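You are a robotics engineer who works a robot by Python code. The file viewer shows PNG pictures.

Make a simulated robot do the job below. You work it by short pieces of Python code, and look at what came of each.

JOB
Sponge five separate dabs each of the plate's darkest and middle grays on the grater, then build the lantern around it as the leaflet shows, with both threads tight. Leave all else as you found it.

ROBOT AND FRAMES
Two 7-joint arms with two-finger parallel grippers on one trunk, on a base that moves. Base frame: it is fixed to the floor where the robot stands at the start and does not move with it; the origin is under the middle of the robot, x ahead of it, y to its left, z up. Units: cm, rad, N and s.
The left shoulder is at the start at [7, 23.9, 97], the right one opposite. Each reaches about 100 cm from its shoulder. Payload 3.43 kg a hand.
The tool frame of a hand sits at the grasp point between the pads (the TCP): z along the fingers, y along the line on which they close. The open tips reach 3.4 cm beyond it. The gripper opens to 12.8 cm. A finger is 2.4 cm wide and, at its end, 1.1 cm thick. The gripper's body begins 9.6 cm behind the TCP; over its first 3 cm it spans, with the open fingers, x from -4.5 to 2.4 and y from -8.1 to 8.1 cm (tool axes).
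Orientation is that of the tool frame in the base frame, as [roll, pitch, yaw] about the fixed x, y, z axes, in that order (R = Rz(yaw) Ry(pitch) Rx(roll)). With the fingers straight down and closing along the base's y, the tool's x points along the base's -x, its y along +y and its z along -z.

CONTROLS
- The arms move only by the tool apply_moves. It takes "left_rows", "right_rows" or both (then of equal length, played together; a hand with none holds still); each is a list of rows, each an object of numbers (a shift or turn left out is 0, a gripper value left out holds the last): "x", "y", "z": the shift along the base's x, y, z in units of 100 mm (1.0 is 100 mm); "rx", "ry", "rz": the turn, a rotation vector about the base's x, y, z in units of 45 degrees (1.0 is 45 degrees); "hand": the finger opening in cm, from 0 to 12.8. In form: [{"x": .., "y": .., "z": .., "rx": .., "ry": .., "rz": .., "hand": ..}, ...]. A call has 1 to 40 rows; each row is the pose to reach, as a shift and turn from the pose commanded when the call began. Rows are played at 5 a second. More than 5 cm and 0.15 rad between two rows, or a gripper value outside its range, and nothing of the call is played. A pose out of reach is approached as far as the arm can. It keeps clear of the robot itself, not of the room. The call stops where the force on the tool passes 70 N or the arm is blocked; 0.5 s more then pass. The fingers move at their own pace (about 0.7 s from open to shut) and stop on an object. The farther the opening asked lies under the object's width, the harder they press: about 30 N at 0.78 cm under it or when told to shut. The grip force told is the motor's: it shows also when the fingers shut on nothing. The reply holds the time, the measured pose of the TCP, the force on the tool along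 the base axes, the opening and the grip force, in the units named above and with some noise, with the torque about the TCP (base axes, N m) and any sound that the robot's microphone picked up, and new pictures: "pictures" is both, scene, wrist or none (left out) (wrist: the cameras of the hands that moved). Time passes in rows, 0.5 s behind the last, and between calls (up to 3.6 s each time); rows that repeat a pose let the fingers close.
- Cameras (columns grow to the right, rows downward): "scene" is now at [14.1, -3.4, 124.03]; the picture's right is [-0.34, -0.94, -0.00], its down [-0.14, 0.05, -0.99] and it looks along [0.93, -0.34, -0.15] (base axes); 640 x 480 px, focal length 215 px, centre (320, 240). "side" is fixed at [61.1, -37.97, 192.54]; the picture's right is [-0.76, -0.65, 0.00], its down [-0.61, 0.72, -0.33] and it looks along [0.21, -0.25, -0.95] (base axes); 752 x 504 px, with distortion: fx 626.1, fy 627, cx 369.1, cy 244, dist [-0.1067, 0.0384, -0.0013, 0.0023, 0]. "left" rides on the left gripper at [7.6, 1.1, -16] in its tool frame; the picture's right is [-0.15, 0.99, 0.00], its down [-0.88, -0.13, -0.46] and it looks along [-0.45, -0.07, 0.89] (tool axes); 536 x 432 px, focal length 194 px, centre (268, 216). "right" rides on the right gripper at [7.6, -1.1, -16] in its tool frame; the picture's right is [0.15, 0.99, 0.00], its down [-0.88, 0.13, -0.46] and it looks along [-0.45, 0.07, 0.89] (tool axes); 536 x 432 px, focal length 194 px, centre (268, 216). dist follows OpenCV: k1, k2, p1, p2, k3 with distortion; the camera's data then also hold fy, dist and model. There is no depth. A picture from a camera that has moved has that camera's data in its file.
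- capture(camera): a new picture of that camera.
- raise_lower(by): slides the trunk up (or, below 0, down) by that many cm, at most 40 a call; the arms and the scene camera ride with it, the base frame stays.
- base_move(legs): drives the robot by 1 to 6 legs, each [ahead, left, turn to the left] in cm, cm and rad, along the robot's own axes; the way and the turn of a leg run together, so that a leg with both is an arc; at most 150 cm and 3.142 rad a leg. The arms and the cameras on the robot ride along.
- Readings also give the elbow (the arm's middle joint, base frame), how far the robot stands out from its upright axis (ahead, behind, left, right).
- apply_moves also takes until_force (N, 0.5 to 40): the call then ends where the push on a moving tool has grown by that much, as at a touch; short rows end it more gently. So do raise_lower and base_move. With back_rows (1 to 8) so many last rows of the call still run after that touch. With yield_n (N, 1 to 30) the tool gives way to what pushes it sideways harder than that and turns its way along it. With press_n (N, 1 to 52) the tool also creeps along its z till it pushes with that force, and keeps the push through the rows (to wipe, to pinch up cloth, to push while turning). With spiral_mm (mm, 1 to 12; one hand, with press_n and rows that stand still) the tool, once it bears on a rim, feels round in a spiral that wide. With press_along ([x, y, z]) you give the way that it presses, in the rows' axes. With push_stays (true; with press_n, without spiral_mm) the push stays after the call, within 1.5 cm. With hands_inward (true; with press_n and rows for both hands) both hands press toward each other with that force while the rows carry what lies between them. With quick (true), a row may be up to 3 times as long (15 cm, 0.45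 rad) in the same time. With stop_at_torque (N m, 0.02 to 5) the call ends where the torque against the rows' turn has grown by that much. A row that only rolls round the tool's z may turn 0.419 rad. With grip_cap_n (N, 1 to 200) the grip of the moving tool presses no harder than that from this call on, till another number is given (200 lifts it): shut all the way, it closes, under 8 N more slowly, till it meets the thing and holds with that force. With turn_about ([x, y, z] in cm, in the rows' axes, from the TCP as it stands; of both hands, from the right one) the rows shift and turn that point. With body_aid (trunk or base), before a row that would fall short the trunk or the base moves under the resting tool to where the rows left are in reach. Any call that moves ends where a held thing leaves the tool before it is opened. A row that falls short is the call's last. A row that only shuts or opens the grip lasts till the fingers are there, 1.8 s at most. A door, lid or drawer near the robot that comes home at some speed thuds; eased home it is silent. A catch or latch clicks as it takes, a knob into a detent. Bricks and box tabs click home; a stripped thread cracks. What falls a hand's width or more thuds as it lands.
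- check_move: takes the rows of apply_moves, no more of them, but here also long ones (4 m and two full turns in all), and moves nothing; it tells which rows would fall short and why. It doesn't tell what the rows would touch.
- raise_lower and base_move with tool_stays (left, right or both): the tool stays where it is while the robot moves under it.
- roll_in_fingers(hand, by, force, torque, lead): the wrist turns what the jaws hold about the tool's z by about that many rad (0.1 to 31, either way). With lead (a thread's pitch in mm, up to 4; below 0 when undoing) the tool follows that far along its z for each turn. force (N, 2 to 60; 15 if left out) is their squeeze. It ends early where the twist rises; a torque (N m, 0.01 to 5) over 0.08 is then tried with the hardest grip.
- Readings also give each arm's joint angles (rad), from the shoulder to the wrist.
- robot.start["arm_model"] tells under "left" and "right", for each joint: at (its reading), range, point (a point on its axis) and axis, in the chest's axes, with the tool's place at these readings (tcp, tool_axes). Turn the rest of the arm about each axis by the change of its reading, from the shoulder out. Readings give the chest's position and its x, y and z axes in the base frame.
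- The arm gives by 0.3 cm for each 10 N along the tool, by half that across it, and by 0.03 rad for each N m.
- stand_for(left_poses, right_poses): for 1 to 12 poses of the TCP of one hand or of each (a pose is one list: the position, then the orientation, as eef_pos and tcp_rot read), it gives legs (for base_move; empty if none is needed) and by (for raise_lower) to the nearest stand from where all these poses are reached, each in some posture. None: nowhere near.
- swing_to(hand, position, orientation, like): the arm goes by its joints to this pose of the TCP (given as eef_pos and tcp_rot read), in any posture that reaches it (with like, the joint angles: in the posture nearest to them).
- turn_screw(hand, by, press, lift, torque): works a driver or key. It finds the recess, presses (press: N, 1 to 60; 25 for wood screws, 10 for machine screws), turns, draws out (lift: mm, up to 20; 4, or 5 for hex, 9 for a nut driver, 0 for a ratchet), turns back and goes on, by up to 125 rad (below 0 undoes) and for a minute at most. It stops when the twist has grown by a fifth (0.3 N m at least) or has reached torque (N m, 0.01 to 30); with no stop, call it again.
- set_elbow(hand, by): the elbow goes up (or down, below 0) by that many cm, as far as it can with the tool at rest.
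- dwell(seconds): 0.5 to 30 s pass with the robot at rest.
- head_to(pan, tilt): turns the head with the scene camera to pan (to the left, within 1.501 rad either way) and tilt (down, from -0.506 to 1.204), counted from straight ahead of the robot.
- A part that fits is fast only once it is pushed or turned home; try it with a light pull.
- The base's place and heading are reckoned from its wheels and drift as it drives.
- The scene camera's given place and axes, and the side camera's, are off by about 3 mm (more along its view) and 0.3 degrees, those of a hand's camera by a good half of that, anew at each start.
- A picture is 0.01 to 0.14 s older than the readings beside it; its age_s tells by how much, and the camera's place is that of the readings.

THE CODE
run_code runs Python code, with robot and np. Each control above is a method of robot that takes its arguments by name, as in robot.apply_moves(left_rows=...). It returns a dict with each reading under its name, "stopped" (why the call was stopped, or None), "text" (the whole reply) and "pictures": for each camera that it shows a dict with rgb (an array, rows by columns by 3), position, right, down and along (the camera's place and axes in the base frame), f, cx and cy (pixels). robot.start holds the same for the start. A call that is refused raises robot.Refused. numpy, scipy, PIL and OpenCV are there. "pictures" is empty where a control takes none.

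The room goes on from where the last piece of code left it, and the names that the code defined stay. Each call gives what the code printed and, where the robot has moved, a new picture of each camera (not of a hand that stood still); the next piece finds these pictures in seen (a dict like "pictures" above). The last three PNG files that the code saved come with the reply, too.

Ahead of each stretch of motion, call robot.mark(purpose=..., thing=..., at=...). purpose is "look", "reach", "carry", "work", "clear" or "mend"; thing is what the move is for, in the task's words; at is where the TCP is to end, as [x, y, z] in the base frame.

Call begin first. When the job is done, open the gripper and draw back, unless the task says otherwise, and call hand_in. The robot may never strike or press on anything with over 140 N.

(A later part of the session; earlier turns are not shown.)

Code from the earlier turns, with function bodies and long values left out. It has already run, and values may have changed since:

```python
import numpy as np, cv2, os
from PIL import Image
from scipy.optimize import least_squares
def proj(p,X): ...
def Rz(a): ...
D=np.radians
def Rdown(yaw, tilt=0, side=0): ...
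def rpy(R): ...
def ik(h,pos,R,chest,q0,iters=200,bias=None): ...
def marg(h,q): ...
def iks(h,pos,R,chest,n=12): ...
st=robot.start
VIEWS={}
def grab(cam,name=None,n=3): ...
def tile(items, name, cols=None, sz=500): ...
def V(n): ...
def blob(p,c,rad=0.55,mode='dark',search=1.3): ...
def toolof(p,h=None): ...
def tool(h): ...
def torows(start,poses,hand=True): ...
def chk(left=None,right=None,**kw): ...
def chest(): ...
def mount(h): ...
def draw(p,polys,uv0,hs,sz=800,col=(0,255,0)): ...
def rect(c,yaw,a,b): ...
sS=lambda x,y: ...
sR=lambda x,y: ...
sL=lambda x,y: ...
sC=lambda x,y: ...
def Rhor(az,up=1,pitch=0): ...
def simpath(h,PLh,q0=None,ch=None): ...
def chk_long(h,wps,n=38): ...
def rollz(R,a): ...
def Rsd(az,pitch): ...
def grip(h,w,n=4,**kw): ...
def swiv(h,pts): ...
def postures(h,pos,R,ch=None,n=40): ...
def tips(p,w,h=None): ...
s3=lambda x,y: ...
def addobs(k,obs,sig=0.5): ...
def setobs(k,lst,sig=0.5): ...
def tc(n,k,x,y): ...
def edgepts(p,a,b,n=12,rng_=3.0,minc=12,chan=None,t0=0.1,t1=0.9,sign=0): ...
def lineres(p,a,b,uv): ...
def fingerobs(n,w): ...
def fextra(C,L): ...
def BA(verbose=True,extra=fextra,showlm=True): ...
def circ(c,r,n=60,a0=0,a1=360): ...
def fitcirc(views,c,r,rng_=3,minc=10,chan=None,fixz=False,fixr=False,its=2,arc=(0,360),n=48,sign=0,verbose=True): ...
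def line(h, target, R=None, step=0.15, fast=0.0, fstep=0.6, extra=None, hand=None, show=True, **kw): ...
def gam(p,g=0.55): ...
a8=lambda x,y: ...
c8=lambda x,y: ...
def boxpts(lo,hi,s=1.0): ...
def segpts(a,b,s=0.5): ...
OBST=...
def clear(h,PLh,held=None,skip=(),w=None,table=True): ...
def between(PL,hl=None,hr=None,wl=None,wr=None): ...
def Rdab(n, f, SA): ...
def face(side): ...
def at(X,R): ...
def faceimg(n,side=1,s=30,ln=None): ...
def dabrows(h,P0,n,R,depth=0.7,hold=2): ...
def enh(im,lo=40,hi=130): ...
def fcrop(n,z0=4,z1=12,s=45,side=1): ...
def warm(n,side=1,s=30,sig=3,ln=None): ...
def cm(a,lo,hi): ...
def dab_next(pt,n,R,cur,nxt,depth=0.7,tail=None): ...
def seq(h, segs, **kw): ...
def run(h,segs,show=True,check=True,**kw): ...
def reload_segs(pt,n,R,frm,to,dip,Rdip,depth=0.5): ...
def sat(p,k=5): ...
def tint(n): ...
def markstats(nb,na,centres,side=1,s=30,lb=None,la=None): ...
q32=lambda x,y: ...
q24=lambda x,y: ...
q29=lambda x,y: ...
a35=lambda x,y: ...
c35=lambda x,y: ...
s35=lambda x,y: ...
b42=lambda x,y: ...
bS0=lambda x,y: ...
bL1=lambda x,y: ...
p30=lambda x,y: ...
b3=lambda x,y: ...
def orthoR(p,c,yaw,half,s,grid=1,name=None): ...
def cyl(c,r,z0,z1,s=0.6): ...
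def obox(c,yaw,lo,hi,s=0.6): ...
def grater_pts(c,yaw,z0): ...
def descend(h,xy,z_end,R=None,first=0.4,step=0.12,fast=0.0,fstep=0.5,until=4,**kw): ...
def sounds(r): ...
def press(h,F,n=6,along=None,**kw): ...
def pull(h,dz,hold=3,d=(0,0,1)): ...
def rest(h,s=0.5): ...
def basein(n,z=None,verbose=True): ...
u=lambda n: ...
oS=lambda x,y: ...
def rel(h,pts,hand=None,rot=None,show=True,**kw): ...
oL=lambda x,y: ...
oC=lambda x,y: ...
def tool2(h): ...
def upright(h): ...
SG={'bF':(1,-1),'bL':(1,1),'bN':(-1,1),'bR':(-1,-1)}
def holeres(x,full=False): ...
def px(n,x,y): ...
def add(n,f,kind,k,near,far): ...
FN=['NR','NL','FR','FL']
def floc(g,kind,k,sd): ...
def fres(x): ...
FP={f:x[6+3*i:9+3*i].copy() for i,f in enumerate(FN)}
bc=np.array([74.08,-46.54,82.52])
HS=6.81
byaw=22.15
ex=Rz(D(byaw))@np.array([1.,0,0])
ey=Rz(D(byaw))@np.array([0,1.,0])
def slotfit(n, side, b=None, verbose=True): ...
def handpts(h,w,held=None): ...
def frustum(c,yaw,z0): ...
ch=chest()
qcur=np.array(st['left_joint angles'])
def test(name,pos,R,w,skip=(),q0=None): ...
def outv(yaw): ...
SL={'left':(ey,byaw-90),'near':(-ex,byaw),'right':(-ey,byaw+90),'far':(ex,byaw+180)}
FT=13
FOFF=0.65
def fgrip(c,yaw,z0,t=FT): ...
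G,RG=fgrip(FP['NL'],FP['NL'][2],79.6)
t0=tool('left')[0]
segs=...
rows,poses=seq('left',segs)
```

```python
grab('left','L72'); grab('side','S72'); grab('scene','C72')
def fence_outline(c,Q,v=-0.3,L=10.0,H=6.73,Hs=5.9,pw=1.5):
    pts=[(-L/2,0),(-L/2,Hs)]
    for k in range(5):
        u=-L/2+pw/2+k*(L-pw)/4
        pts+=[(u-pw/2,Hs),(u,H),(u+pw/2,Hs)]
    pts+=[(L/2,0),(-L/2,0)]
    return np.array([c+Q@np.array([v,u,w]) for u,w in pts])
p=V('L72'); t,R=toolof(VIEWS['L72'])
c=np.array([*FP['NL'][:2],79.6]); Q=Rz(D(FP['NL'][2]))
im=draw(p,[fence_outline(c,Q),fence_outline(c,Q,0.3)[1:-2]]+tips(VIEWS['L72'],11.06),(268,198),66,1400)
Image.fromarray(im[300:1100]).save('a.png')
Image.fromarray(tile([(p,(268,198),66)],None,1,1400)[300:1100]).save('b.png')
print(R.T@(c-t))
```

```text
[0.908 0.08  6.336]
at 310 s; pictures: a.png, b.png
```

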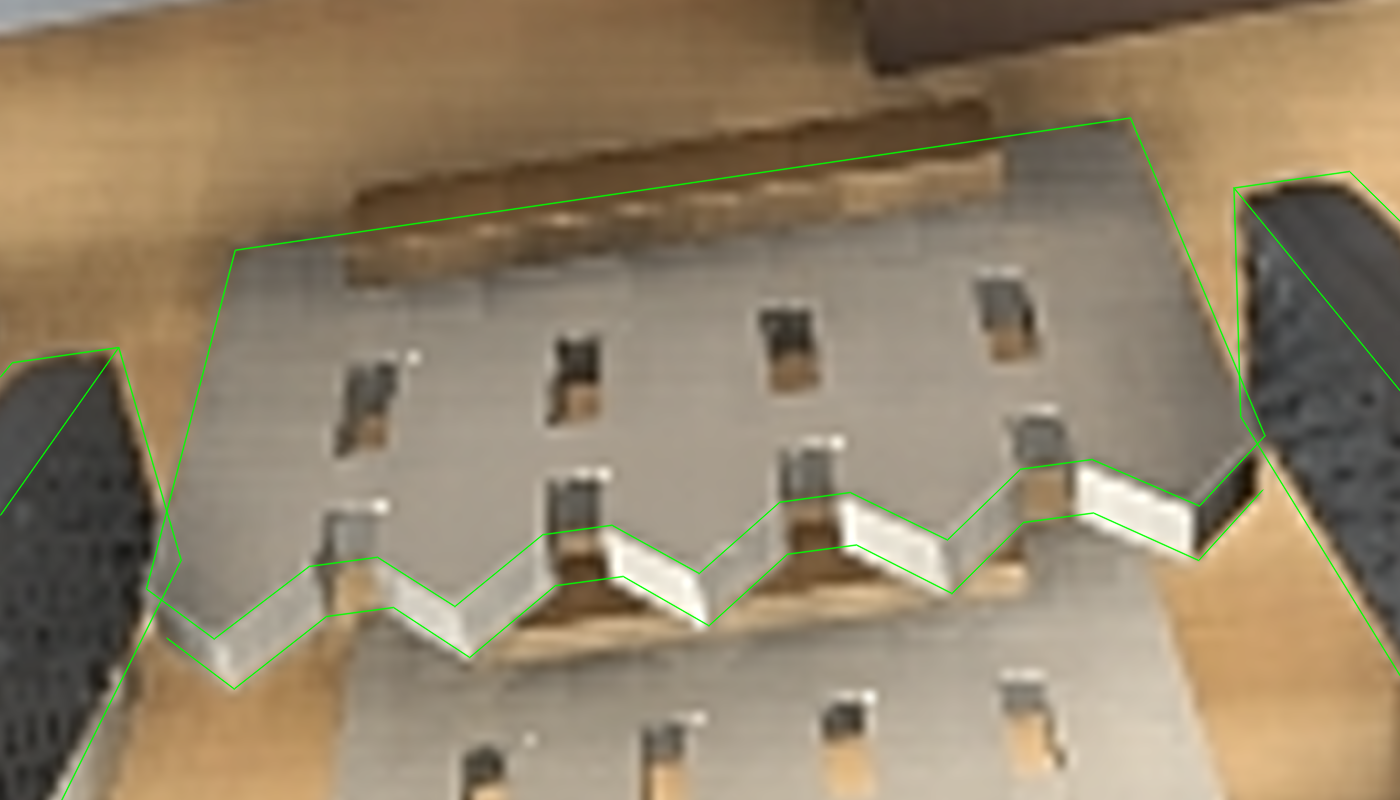

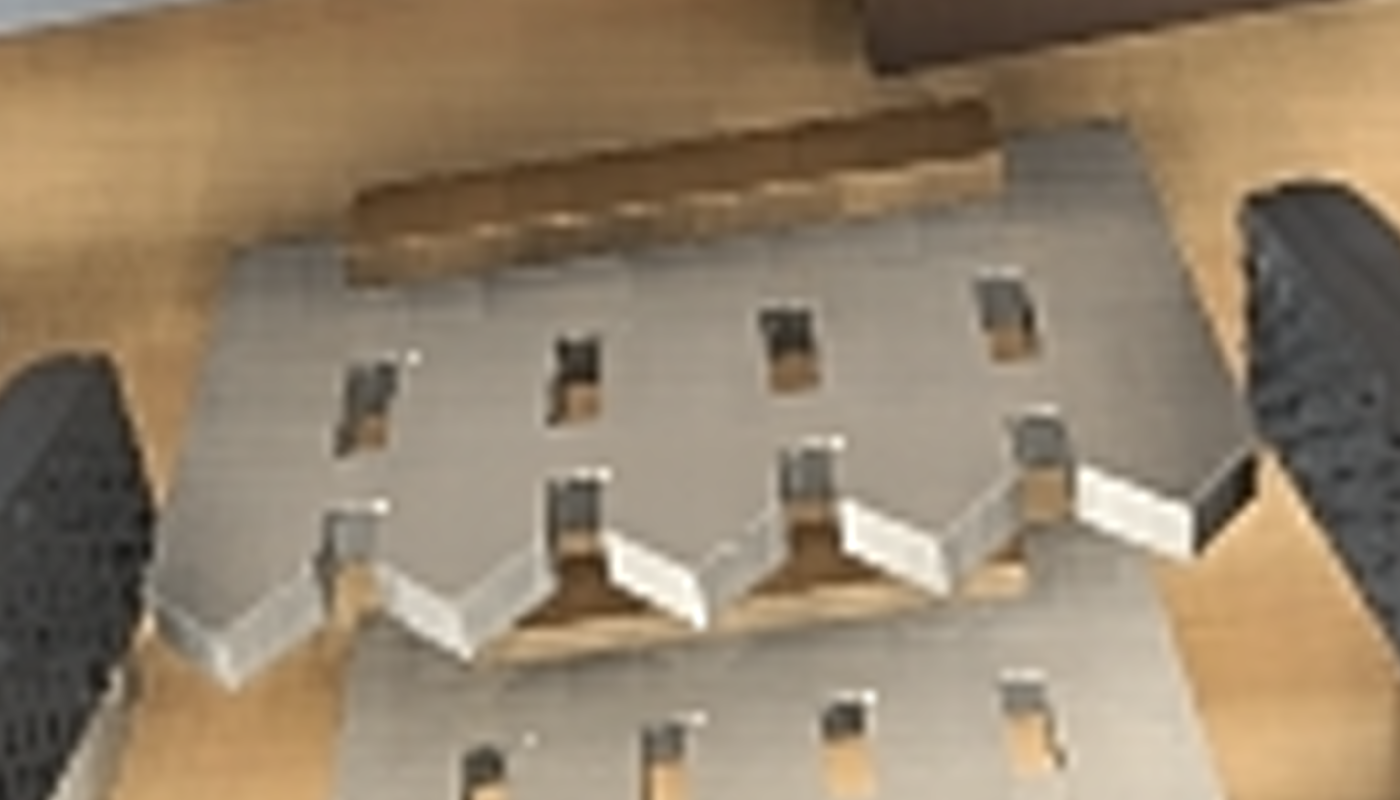

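```python
r=rel('left',[(0,0.03,0)]*4,hand=[10.4,0,0,0])
grab('left','L73'); t,R=toolof(VIEWS['L73'])
INH=R.T@(c-t); INH[1]=0; QINH=R.T@Q; print(INH)
heldf=boxpts([-0.3,-5,0],[0.3,5,6.7],0.5)@QINH.T+INH
def slotpose(nm,h):
    n_,yaw=SL[nm]; Rr=Rdown(yaw,FT); return bc+6.8*n_+np.array([0,0,h])-Rr@INH,Rr
if 9.5<r['left_width']<10.2:
    del OBST['fenceNL']
    P,RP=slotpose('left',0.5)
    segs=[([(t+np.array([0,0,8.3]),None,None,3.0),((75.5,-27,95),Rdown(-35,FT),None,5.0),(P+np.array([0,0,5.3])+0.8*ey,RP,None,2.5),(P+np.array([0,0,1.8]),RP)],3.6,3),([(P,RP)],1.0,1),1]
    rows,poses=seq('left',segs); print(len(rows),clear('left',poses,heldf,w=9.9)); print(robot.check_move(left_rows=rows)['text'])
    for q in poses: print(np.round(q[0],1),end=' ')
```

```text
rows 4 None | pos [82.9, -10.05, 85.92] [-3.141, 0.229, 3.112] F [0.7, 0.0, 0.8] M [0.07, -0.02, 0.02] w 9.89 g 29.7 []
[0.975 0.    6.235]
18 {'postNR': (6.8, 1), 'fenceFR': (4.1, 0), 'fenceFL': (3.7, 1), 'fenceNR': (1.8, 0), 'roof': (2.8, 0), 'table': (1.5, 0), 'base': (0.6, 16), 'grater': (1.2, 15)}
every row is in reach
[ 83.  -10.1  87. ] [ 83.  -10.1  89.3] [ 83.  -10.3  92.6] [ 81.9 -12.7  94.3] [ 80.5 -15.8  94.5] [ 79.1 -18.9  94.6] [ 77.7 -22.   94.8] [ 76.4 -25.1  94.9] [ 75.2 -28.1  94.9] [ 74.1 -30.8  94.9] [ 73.1 -33.4  94.8] [ 72.2 -36.   94.7] [ 71.3 -38.6  94.2] [ 71.3 -39.6  92.2] [ 71.3 -39.8  91.1] [ 71.3 -39.8  90.2] [ 71.3 -39.8  89.3] [ 71.3 -39.8  89.3]
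at 311 s; pictures: scene, left, side
```

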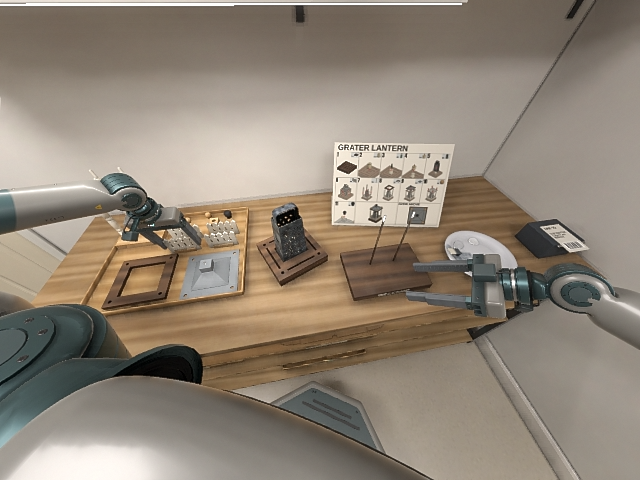

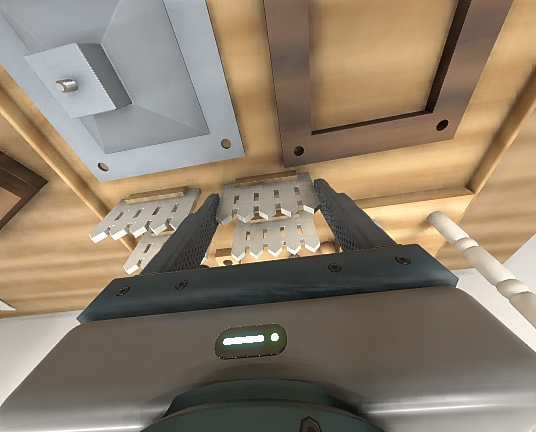

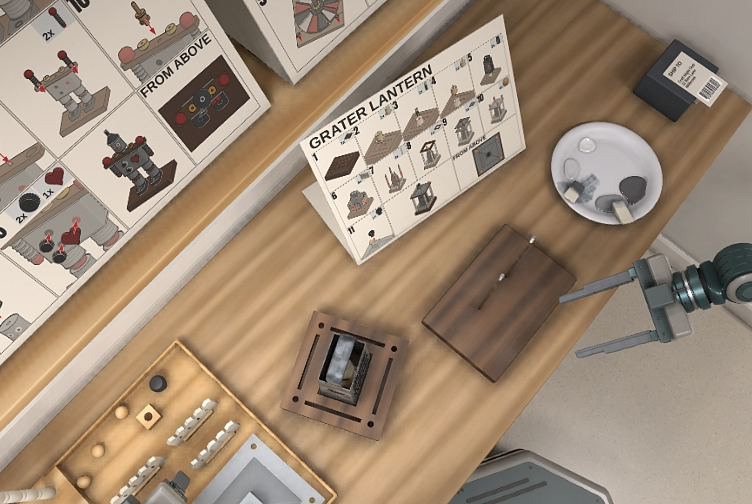

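```python
robot.mark(purpose='carry',thing='fence',at=list(P))
r=run('left',segs)
```

```text
rows 18
t 315.5 stopped: None
  left [ 71.05 -39.74  89.32] [-3.134  0.23   1.963] F [0.1, 0.5, -0.4] M [0.0, 0.0, 0.01] w 9.89 g 30.7 
     q [1.299, 1.236, -1.473, 2.318, -1.848, 1.306, -2.662] elb [67.96, -1.16, 114.67]
  extra {"left joints allow a turn about the tool's z of": [0.349, -5.585]}
   tool [ 71.072 -39.806  89.247]
at 315 s; pictures: scene, left, side
```

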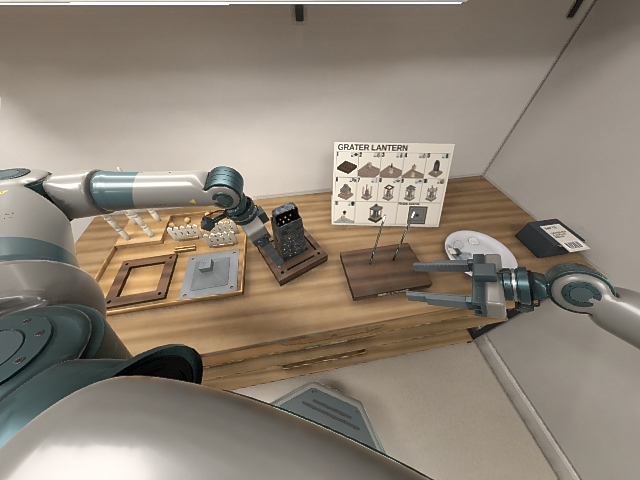

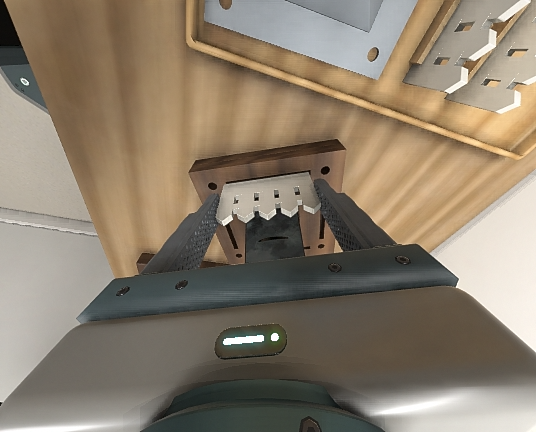

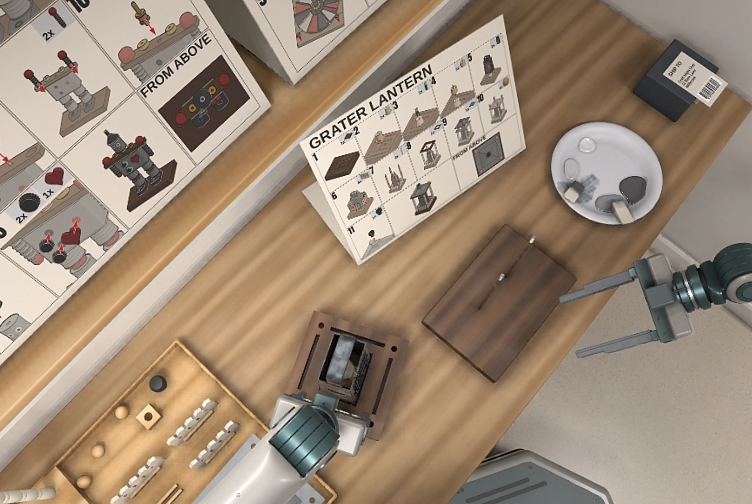

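```python
INH=np.array([0.94,0,6.29])
grab('left','L74'); grab('side','S74'); grab('scene','C74'); grab('right','R74')
p=V('L74'); t,R=toolof(VIEWS['L74']); print(t,rpy(R)); b=basein('L74')
cf=t+R@INH; Qf=R@QINH; print(cf)
sc=np.array([b[0][0],b[0][1],bc[2]])+6.8*ey
im=draw(p,[fence_outline(cf,Qf),rect(sc,b[1],10.14,0.685)],(268,190),66,1400)
Image.fromarray(im[300:1150]).save('a.png')
Image.fromarray(tile([(p,(268,190),66)],None,1,1400)[300:1150]).save('b.png')
```

```text
[ 71.072 -39.806  89.247] [-3.135  0.231  1.962]
L74 base [ 74.015 -46.532] yaw 22.22 n 4 scale 0.9986
[ 71.236 -40.309  82.909]
at 315 s; pictures: a.png, b.png
```

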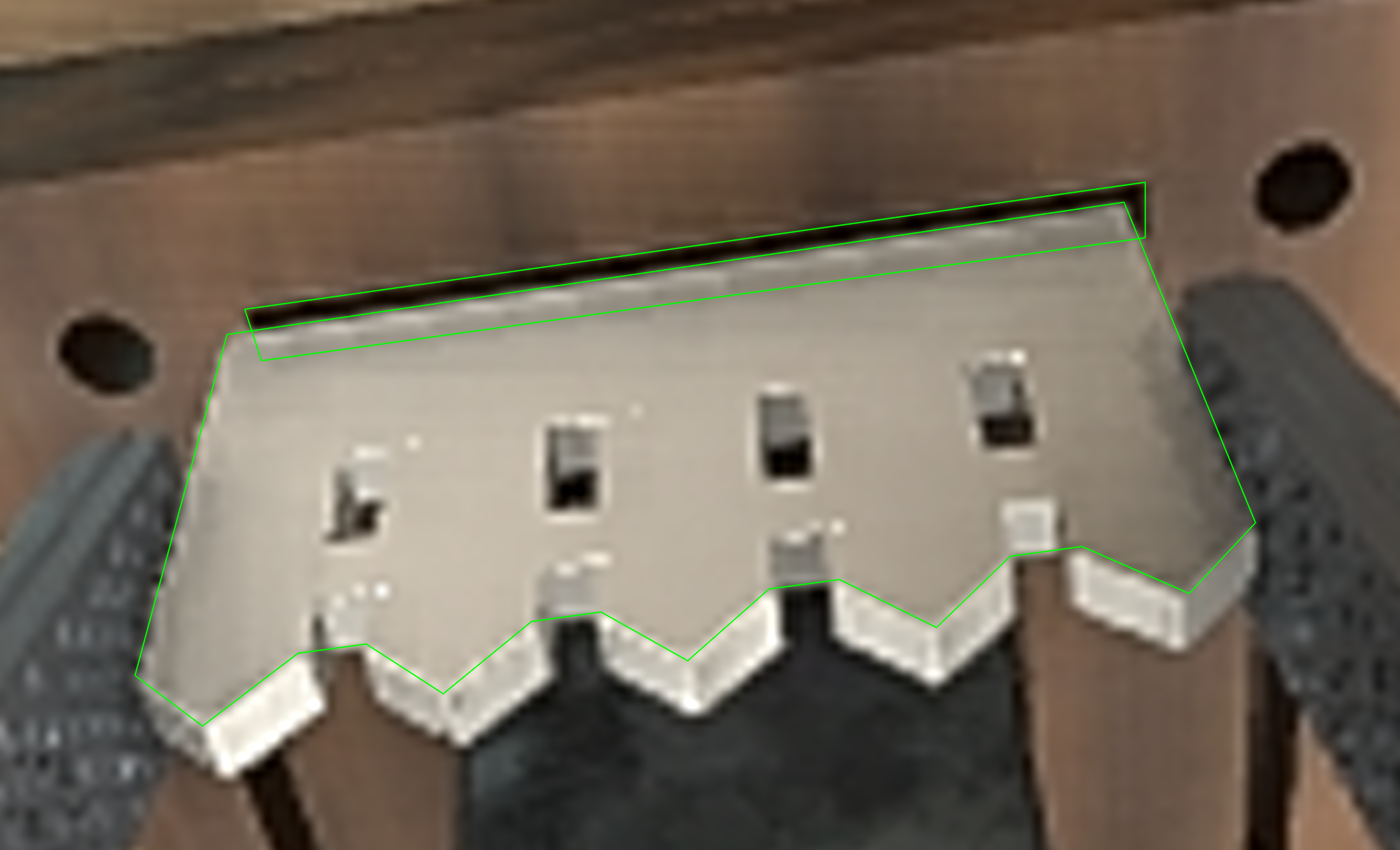

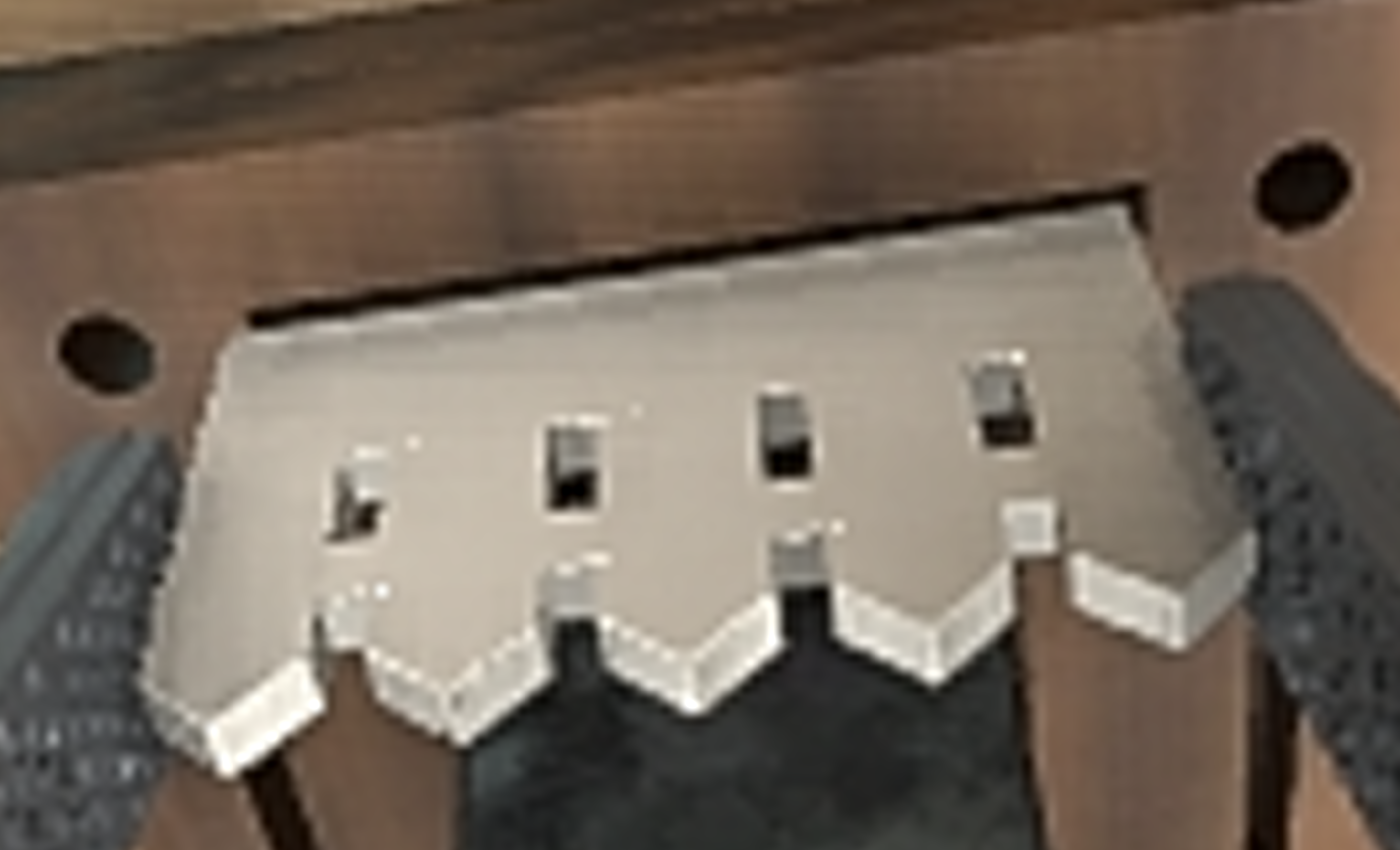

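```python
def base_pose(n,verbose=True,only=None):
    # base centre, top height and yaw from the holes, the height from their spacing
    p=V(n); ob=[]
    for k,(i,j) in SG.items():
        if only and k not in only: continue
        X=bc+Rz(D(byaw))@np.array([i*HS,j*HS,0]); b=blob(p,X,0.5,'dark',0.8)
        if b is not None and b[1]>15 and 0.44<b[2]<0.58 and b[4]<b[1]*0.4: ob.append((i,j,b[0],k))
    def f(x): return np.r_[np.concatenate([(proj(p,x[:3]+Rz(D(x[3]))@np.array([i*HS,j*HS,0]))-uv)/0.1 for i,j,uv,k in ob]),(x[2]-bc[2])/0.06,(x[3]-byaw)/0.2]
    s=least_squares(f,np.r_[bc,byaw],loss='soft_l1')
    if verbose: print(n,'base',np.round(s.x,3),[o[3] for o in ob],'res px',round(float(np.abs(s.fun[:-2]).max())*0.1,2))
    return s.x
def fence_fit(n,INH,QINH,verbose=True):
    p=V(n); t,R=toolof(VIEWS[n]); x=np.zeros(4)
    def pose(x): return t+R@(INH+np.array([x[0],x[1],x[2]])),R@QINH@Rz(x[3])
    for it in range(2):
        c,Q=pose(x); E=[]
        for a,b,m in [((-4.7,0),(4.7,0),40),((-5,0.25),(-5,2.2),8),((5,0.25),(5,2.2),8)]:
            A=np.array([-0.3,*a]); B=np.array([-0.3,*b]); E.append((A,B,edgepts(p,c+Q@A,c+Q@B,m,2.0,8,None,0,1)))
        def f(y):
            c,Q=pose(y); return np.r_[np.concatenate([lineres(p,c+Q@A,c+Q@B,uv)/0.35 for A,B,uv in E]),y[2]/0.06,y[0]/0.5,y[1]/0.5]
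        s=least_squares(f,x,loss='soft_l1'); x=s.x
    if verbose: print('fence in hand',np.round(INH+x[:3],3),'yaw',round(np.degrees(x[3]),2),[len(e[2]) for e in E],'med res',[round(float(np.median(lineres(p,pose(x)[0]+pose(x)[1]@A,pose(x)[0]+pose(x)[1]@B,uv))),2) for A,B,uv in E])
    return pose(x)
def fence_err(n,nm,INH,QINH,only=None):
    b=base_pose(n,only=only); c,Q=fence_fit(n,INH,QINH)
    nv=Rz(D(b[3]-byaw))@SL[nm][0]; tv=np.cross([0,0,1.],nv); sc=b[:3]+6.8*nv
    u=Q[:,1]*np.sign(Q[:,1]@tv); dyaw=np.arctan2(np.cross(tv,u)[2],tv@u)
    e=sc-c; rv=np.cross(Q[:,2],[0,0,1.])+np.array([0,0,-dyaw])
    print('move: out %.3f along %.3f, height %.3f; yaw err %.2f deg, roll %.2f lean %.2f'%(e@nv,e@tv,-e[2],np.degrees(dyaw),np.degrees(u[2]),np.degrees(Q[:,2]@nv)))
    t,R=toolof(VIEWS[n])
    return e,rv,c-t
e,rv,arm=fence_err('L74','left',INH,QINH); print(e,rv,arm)
```

```text
L74 base [ 74.025 -46.557  82.488  22.204] ['bF', 'bL', 'bN', 'bR'] res px 0.09
fence in hand [ 0.933 -0.007  6.287] yaw -0.06 [40, 8, 8] med res [0.0, 0.02, 0.02]
move: out -0.032 along -0.228, height 0.426; yaw err 0.20 deg, roll 0.37 lean 0.14
[ 0.223  0.056 -0.426] [ 0.005 -0.005 -0.003] [ 0.16  -0.511 -6.333]
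at 315 s; pictures: none, as the robot has not moved
```

```python
def insert(h,e,rv,arm,depth,until=3,step=0.12,gain=1.0,hover=0.2,**kw):
    d=np.array([e[0],e[1],0])*gain-np.cross(rv,arm); hgt=-e[2]
    z1=-max(hgt-hover,0)
    zs=[z1*0.6,z1]+list(np.arange(z1-step,-hgt-depth-1e-6,-step))
    return rel(h,[d+np.array([0,0,z]) for z in zs],rot=rv,until_force=until,**kw)
robot.mark(purpose='carry',thing='fence',at=[71.3,-39.75,87.9])
z_h=st['left_eef_pos'][2]
r=insert('left',e,rv,arm,1.6); print('sank below rim',z_h+e[2]-r['left_eef_pos'][2])
grab('left','L75'); p=V('L75'); print(toolof(VIEWS['L75'])[0]); b=base_pose('L75'); t,R=toolof(VIEWS['L75']); print('bottom below top',b[2]-(t+R@INH)[2])
Image.fromarray(tile([(p,(268,190),66)],None,1,1400)[300:1150]).save('b.png')
```

```text
rows 17 None | pos [71.31, -39.78, 87.28] [3.134, 0.227, 1.952] F [-0.3, 0.1, -0.2] M [-0.01, -0.02, -0.03] w 9.89 g 30.1 []
sank below rim 1.6140704216905135
[ 71.321 -39.7    87.232]
L75 base [ 74.041 -46.464  82.52   22.15 ] ['bL'] res px 0.0
bottom below top 1.6289988136891793
at 319 s; pictures: scene, left, side, b.png
```

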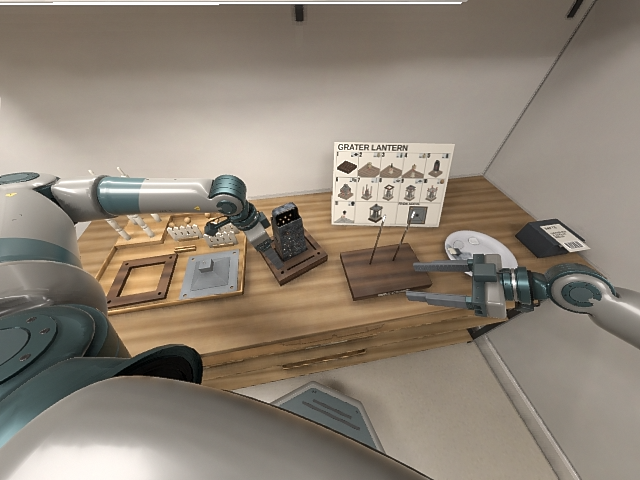

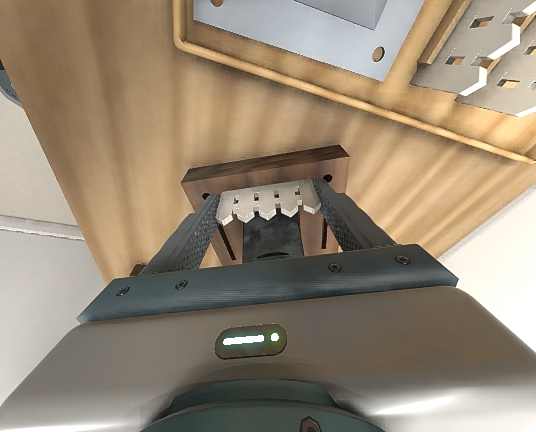

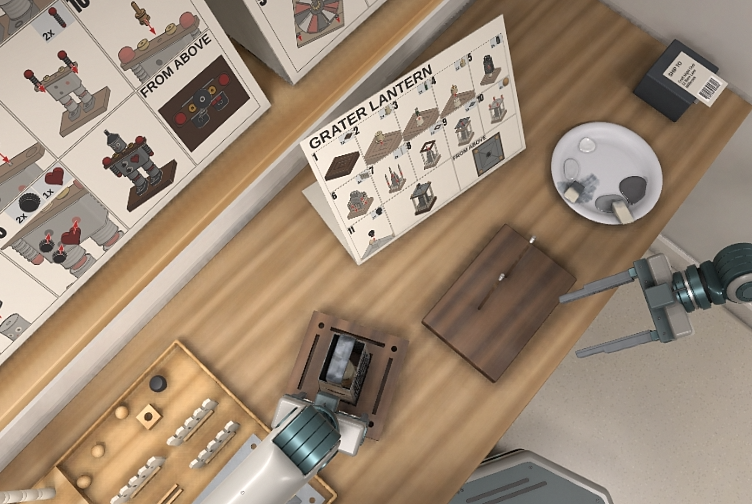

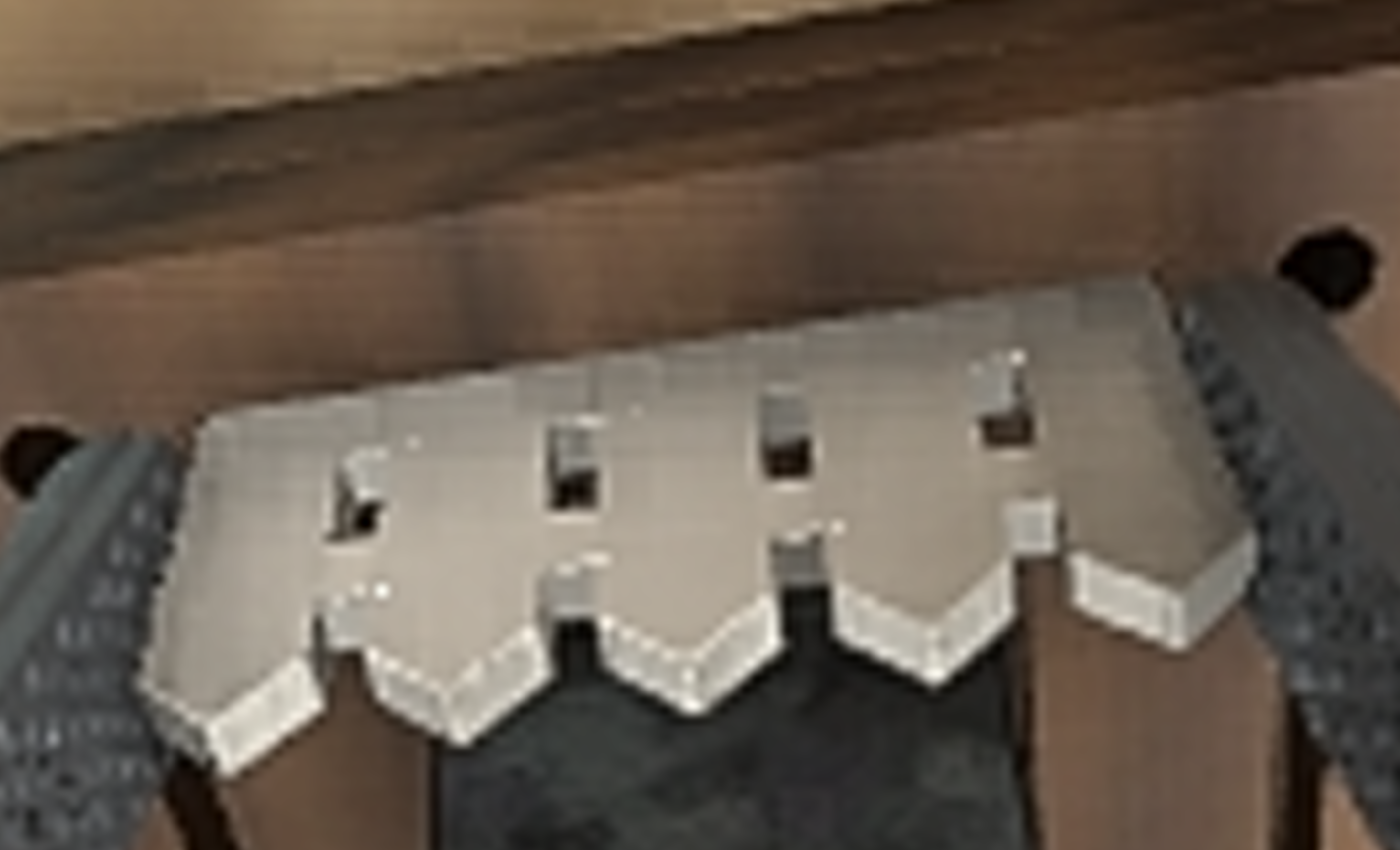

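```python
r=rel('left',[(0,0,-0.12*k) for k in range(1,10)],until_force=4); print('sank below rim',z_h+e[2]-r['left_eef_pos'][2])
if r['stopped']:
    robot.mark(purpose='work',thing='fence',at=r['left_eef_pos'])
    r=press('left',15,n=5); print('sank below rim',z_h+e[2]-r['left_eef_pos'][2])
grab('left','L76'); p=V('L76'); t,R=toolof(VIEWS['L76']); print('bottom z',(t+R@INH)[2])
Image.fromarray(tile([(p,(268,190),66)],None,1,1400)[300:1150]).save('b.png')
```

```text
rows 9 stopped in row 4 (left hand): the force  | pos [71.24, -39.75, 87.17] [3.134, 0.227, 1.95] F [0.7, 0.4, 0.7] M [0.02, 0.0, -0.04] w 9.89 g 29.4 []
sank below rim 1.724070421690513
press 15 None F [-0.7, 2.4, 14.5] [0.15, 2.97, 12.04] M [0.03, 0.28, 0.01] moved [ 0.057 -0.082 -0.116] tool [ 71.334 -39.828  87.059] w 9.89 []
sank below rim 1.7640704216905192
bottom z 80.71802165055858
at 322 s; pictures: scene, side, b.png
```

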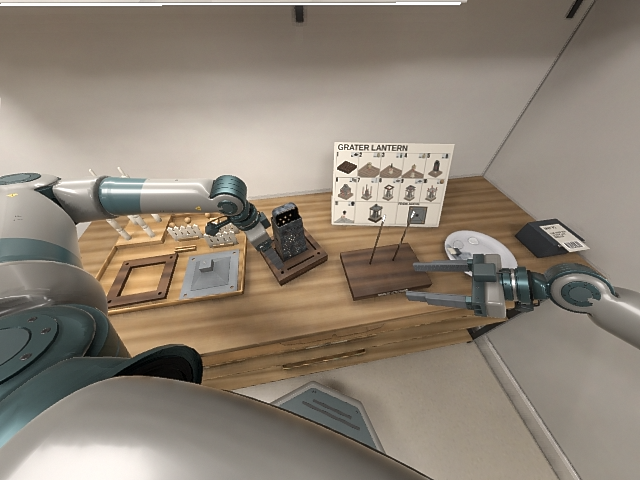

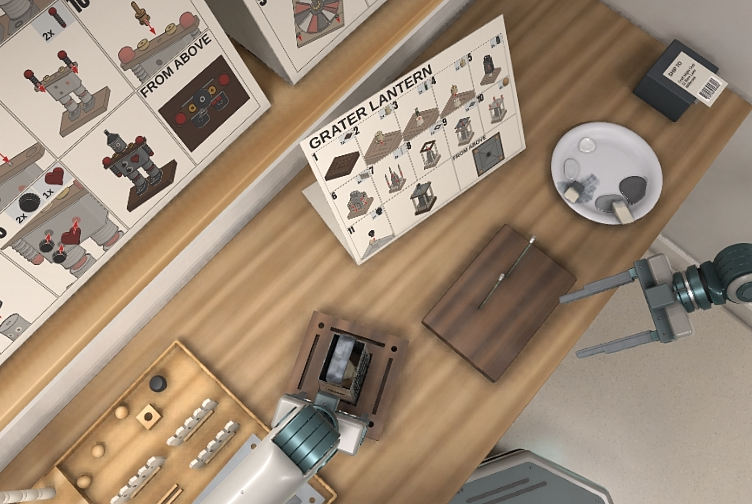

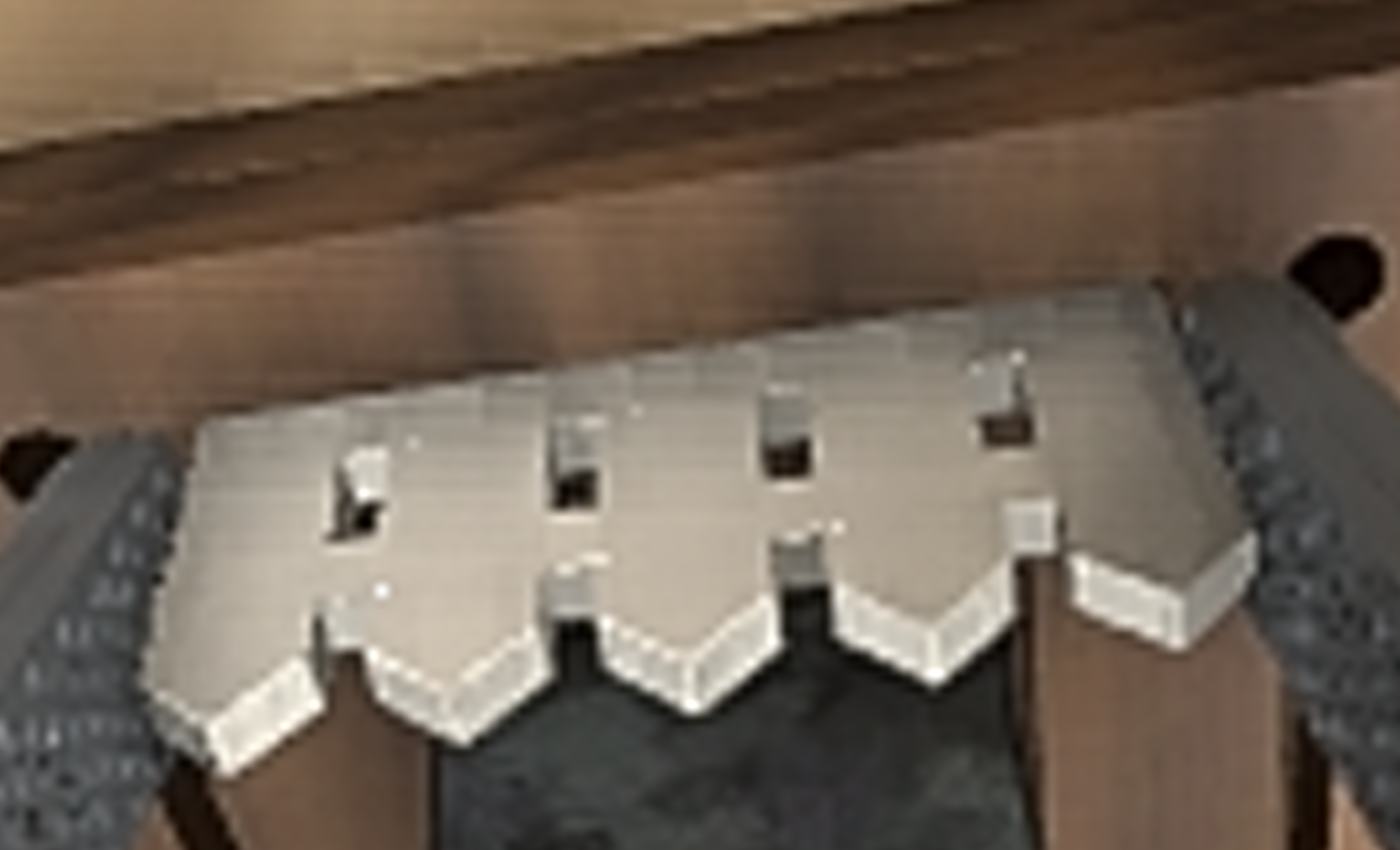

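```python
r=press('left',1,n=4); z1=r['left_eef_pos'][2]
r=rel('left',[(0,0,0.05*k) for k in range(1,7)],until_force=3); print('rose',r['left_eef_pos'][2]-z1)
```

```text
press 1 None F [-0.1, -1.5, -0.2] [0.1, 0.57, 5.79] M [-0.08, 0.02, 0.08] moved [-0.069  0.081  0.017] tool [ 71.265 -39.747  87.076] w 9.89 []
rows 6 None | pos [71.19, -39.7, 87.39] [3.136, 0.228, 1.951] F [0.2, -1.3, -0.6] M [-0.07, -0.03, 0.05] w 9.89 g 30.4 []
rose 0.23000000000000398
at 324 s; pictures: scene, side
```

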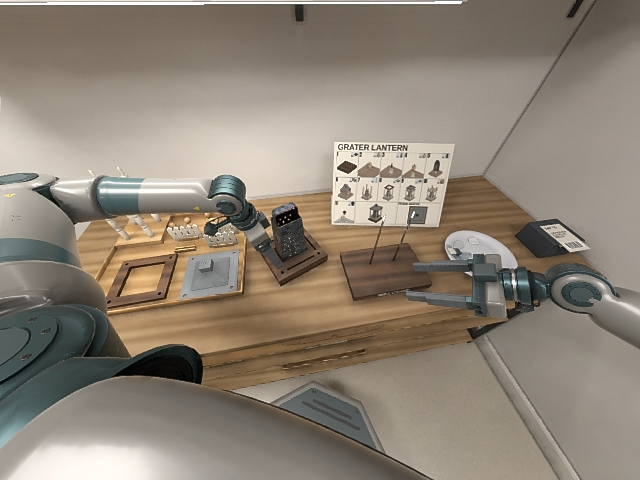

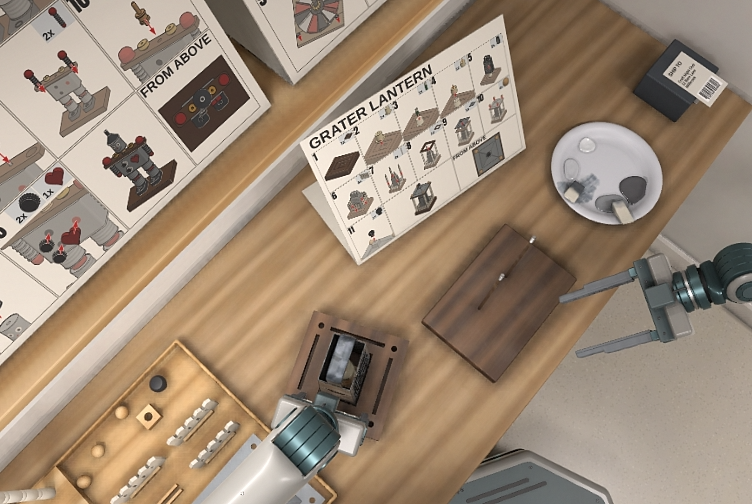

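```python
r=rel('left',[(0.02,0,-0.12*k) for k in range(1,5)],until_force=4)
def setfence(nm):
    n_,yaw=SL[nm]; c_=bc+6.8*n_; OBST['f_'+nm]=obox([c_[0],c_[1],0],yaw,[-0.3,-5,82.5],[0.3,5,87.5])
setfence('left')
robot.mark(purpose='clear',thing='fence',at=[70.5,-38,93])
r=rel('left',[(0,0,0),(0,0,0.05)],hand=[10.8,10.8])
G,RG=fgrip(FP['NR'],FP['NR'][2],79.6)
t0=tool('left')[0]
segs=[([(t0+np.array([0,0,6])+1.8*ey,None,10.8,2.5),(G+np.array([-2.0,-1.5,8]),Rdown(-8,FT),11.1,3.0),(G+np.array([-0.3,0,4.5]),RG,11.1,1.0),(G+np.array([-0.2,0,3.8]),RG,11.1)],4.0,3),([(G,RG,11.1)],1.6,2),1]
rows,poses=seq('left',segs); print(len(rows),clear('left',poses)); print(robot.check_move(left_rows=rows)['text'])
for q in poses: print(np.round(q[0],1),round(np.degrees(rpy(q[1])[2])%360-180),end=' ')
```

```text
rows 4 stopped in row 4 (left hand): the force  | pos [71.32, -39.76, 87.18] [3.136, 0.226, 1.951] F [0.4, -1.1, 0.9] M [-0.01, 0.0, 0.01] w 9.89 g 30.1 []
rows 2 None | pos [71.3, -39.77, 87.19] [3.136, 0.224, 1.952] F [0.9, 1.1, -0.2] M [-0.01, 0.0, 0.01] w 10.77 g 0.1 []
18 {'fenceNR': (0.5, 12), 'base': (2.3, 0), 'roof': (2.8, 16), 'grater': (1.5, 0), 'f_left': (0.3, 0), 'table': (3.2, 17), 'fenceFR': (3.9, 15), 'fenceFL': (4.1, 16)}
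every row is in reach
[ 71.3 -39.5  88.3] -68 [ 71.  -38.9  90.7] -68 [ 71.6 -37.1  93.1] -63 [ 72.7 -35.4  93.3] -56 [ 73.9 -33.8  93.4] -49 [ 75.  -32.2  93.5] -42 [ 76.2 -30.6  93.6] -35 [ 77.3 -29.   93.7] -28 [ 78.4 -27.4  93.8] -21 [ 79.6 -25.7  93.8] -14 [ 80.9 -24.1  92.9] -7 [ 82.  -23.2  90.9] -2 [ 82.3 -23.   89.7] -2 [ 82.3 -23.   89.1] -2 [ 82.4 -23.   87.8] -2 [ 82.5 -23.   86.6] -2 [ 82.5 -23.   85.9] -2 [ 82.5 -23.   85.9] -2
at 327 s; pictures: scene, left, side
```

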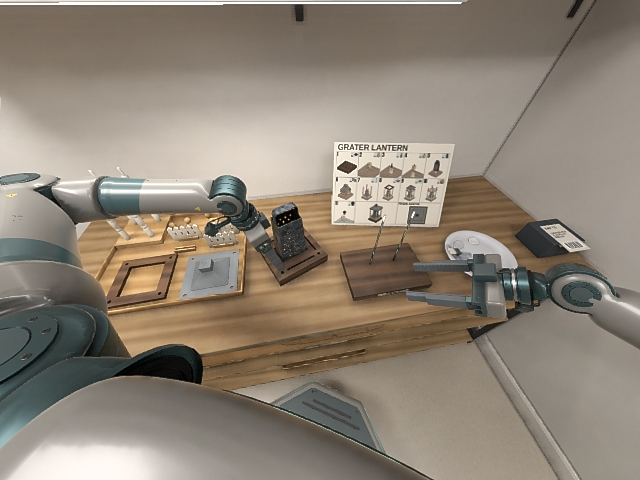

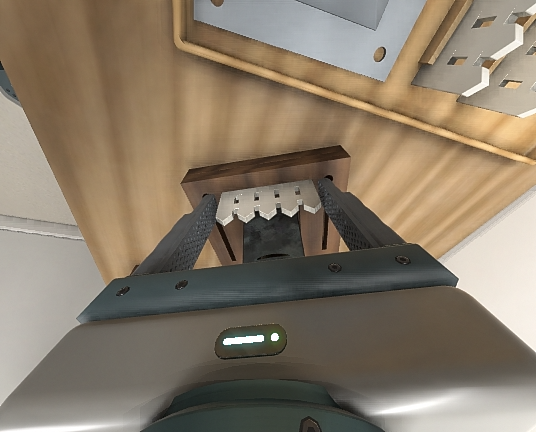

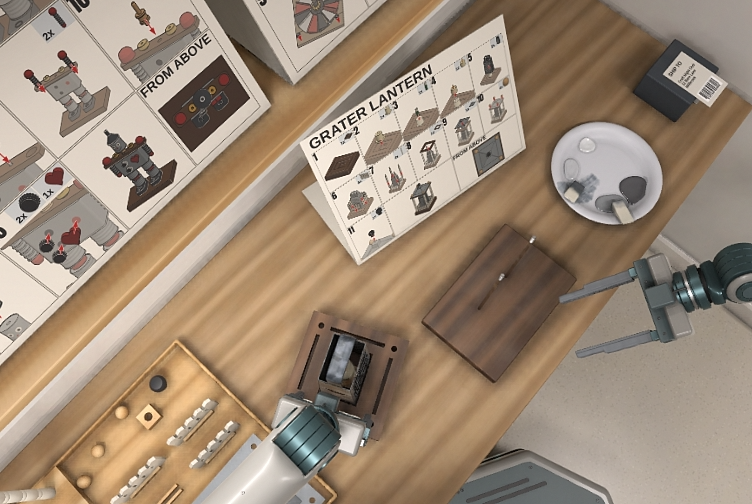

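```python
robot.mark(purpose='reach',thing='fence',at=list(G))
r=run('left',segs)
```

```text
rows 18
t 330.5 stopped: None
  left [ 82.31 -22.81  85.99] [3.141 0.22  3.121] F [-0.6, 0.5, -0.1] M [0.0, 0.0, 0.01] w 11.1 g 0.0 
     q [1.157, 1.47, -1.421, 2.079, -1.948, 1.278, -1.927] elb [61.75, 6.96, 116.69]
  extra {"left joints allow a turn about the tool's z of": [1.047, -4.887]}
   tool [ 82.412 -22.898  86.035]
at 330 s; pictures: scene, left, side
```

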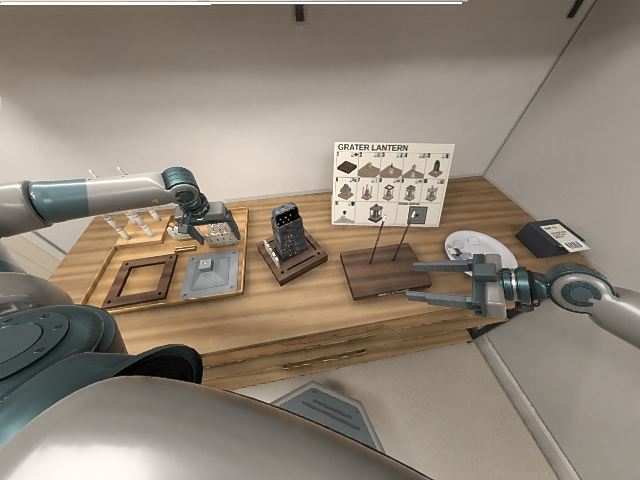

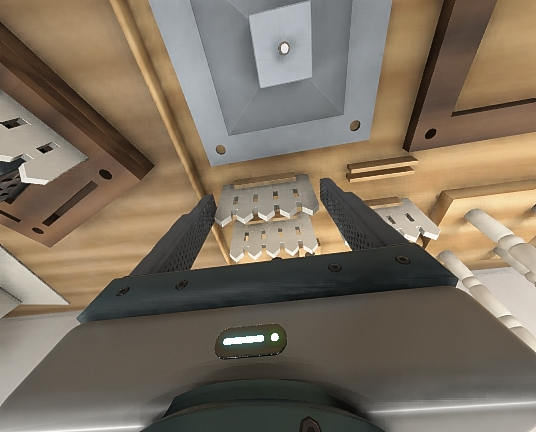

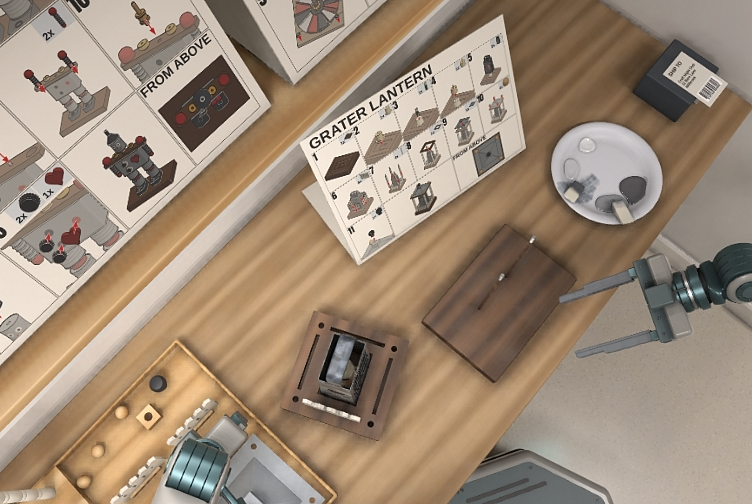

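```python
def tray_fence(n,f,flip=False):
    p=V(n); t,R=toolof(VIEWS[n]); x=np.array([*FP[f][:2],79.6,FP[f][2]+(180 if flip else 0)])
    for it in range(2):
        c,Q=x[:3],Rz(D(x[3])); E=[]
        segs_=[((-0.3,-4.8,0),(-0.3,-3.9,0),4),((-0.3,3.9,0),(-0.3,4.8,0),4),((-0.3,-5,0.4),(-0.3,-5,2.5),8),((-0.3,5,0.4),(-0.3,5,2.5),8)]
        for k in range(5):
            u=-4.25+2.125*k
            segs_+=[((0.3,u-0.6,6.06),(0.3,u-0.15,6.56),2),((0.3,u+0.6,6.06),(0.3,u+0.15,6.56),2)]
        for A,B,m in segs_:
            A=np.array(A);B=np.array(B); E.append((A,B,edgepts(p,c+Q@A,c+Q@B,m,2.0,5,(0,0,1),0,1)))
        def f_(y):
            c,Q=y[:3],Rz(D(y[3])); return np.r_[np.concatenate([lineres(p,c+Q@A,c+Q@B,uv)/0.35 for A,B,uv in E]),(y[2]-79.6)/0.07]
        s=least_squares(f_,x,loss='soft_l1'); x=s.x
    c,Q=x[:3],Rz(D(x[3])); print('fence',np.round(x,3),'in tool',np.round(R.T@(c-t),3),'yaw off',round((x[3]-(np.degrees(rpy(R)[2])+180)+180)%360-180,2),'pts',sum(len(e[2]) for e in E),'rms',round(float(np.sqrt(np.mean(s.fun**2))),2))
    im=draw(p,[fence_outline(c,Q),fence_outline(c,Q,0.3)[1:-2]],(268,198),66,1000); Image.fromarray(im[200:800]).save('a.png')
    return c,Q,t,R
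tray_fence('L72','NL')
grab('left','L77'); c,Q,t,R=tray_fence('L77','NR')
```

```text
fence [ 83.72  -10.073  79.389  -1.569] in tool [ 0.752 -0.023  6.587] yaw off 0.15 pts 41 rms 1.46
fence [ 83.249 -23.076  79.537  -1.277] in tool [ 0.598 -0.151  6.525] yaw off -0.08 pts 44 rms 1.63
at 330 s; pictures: a.png
```

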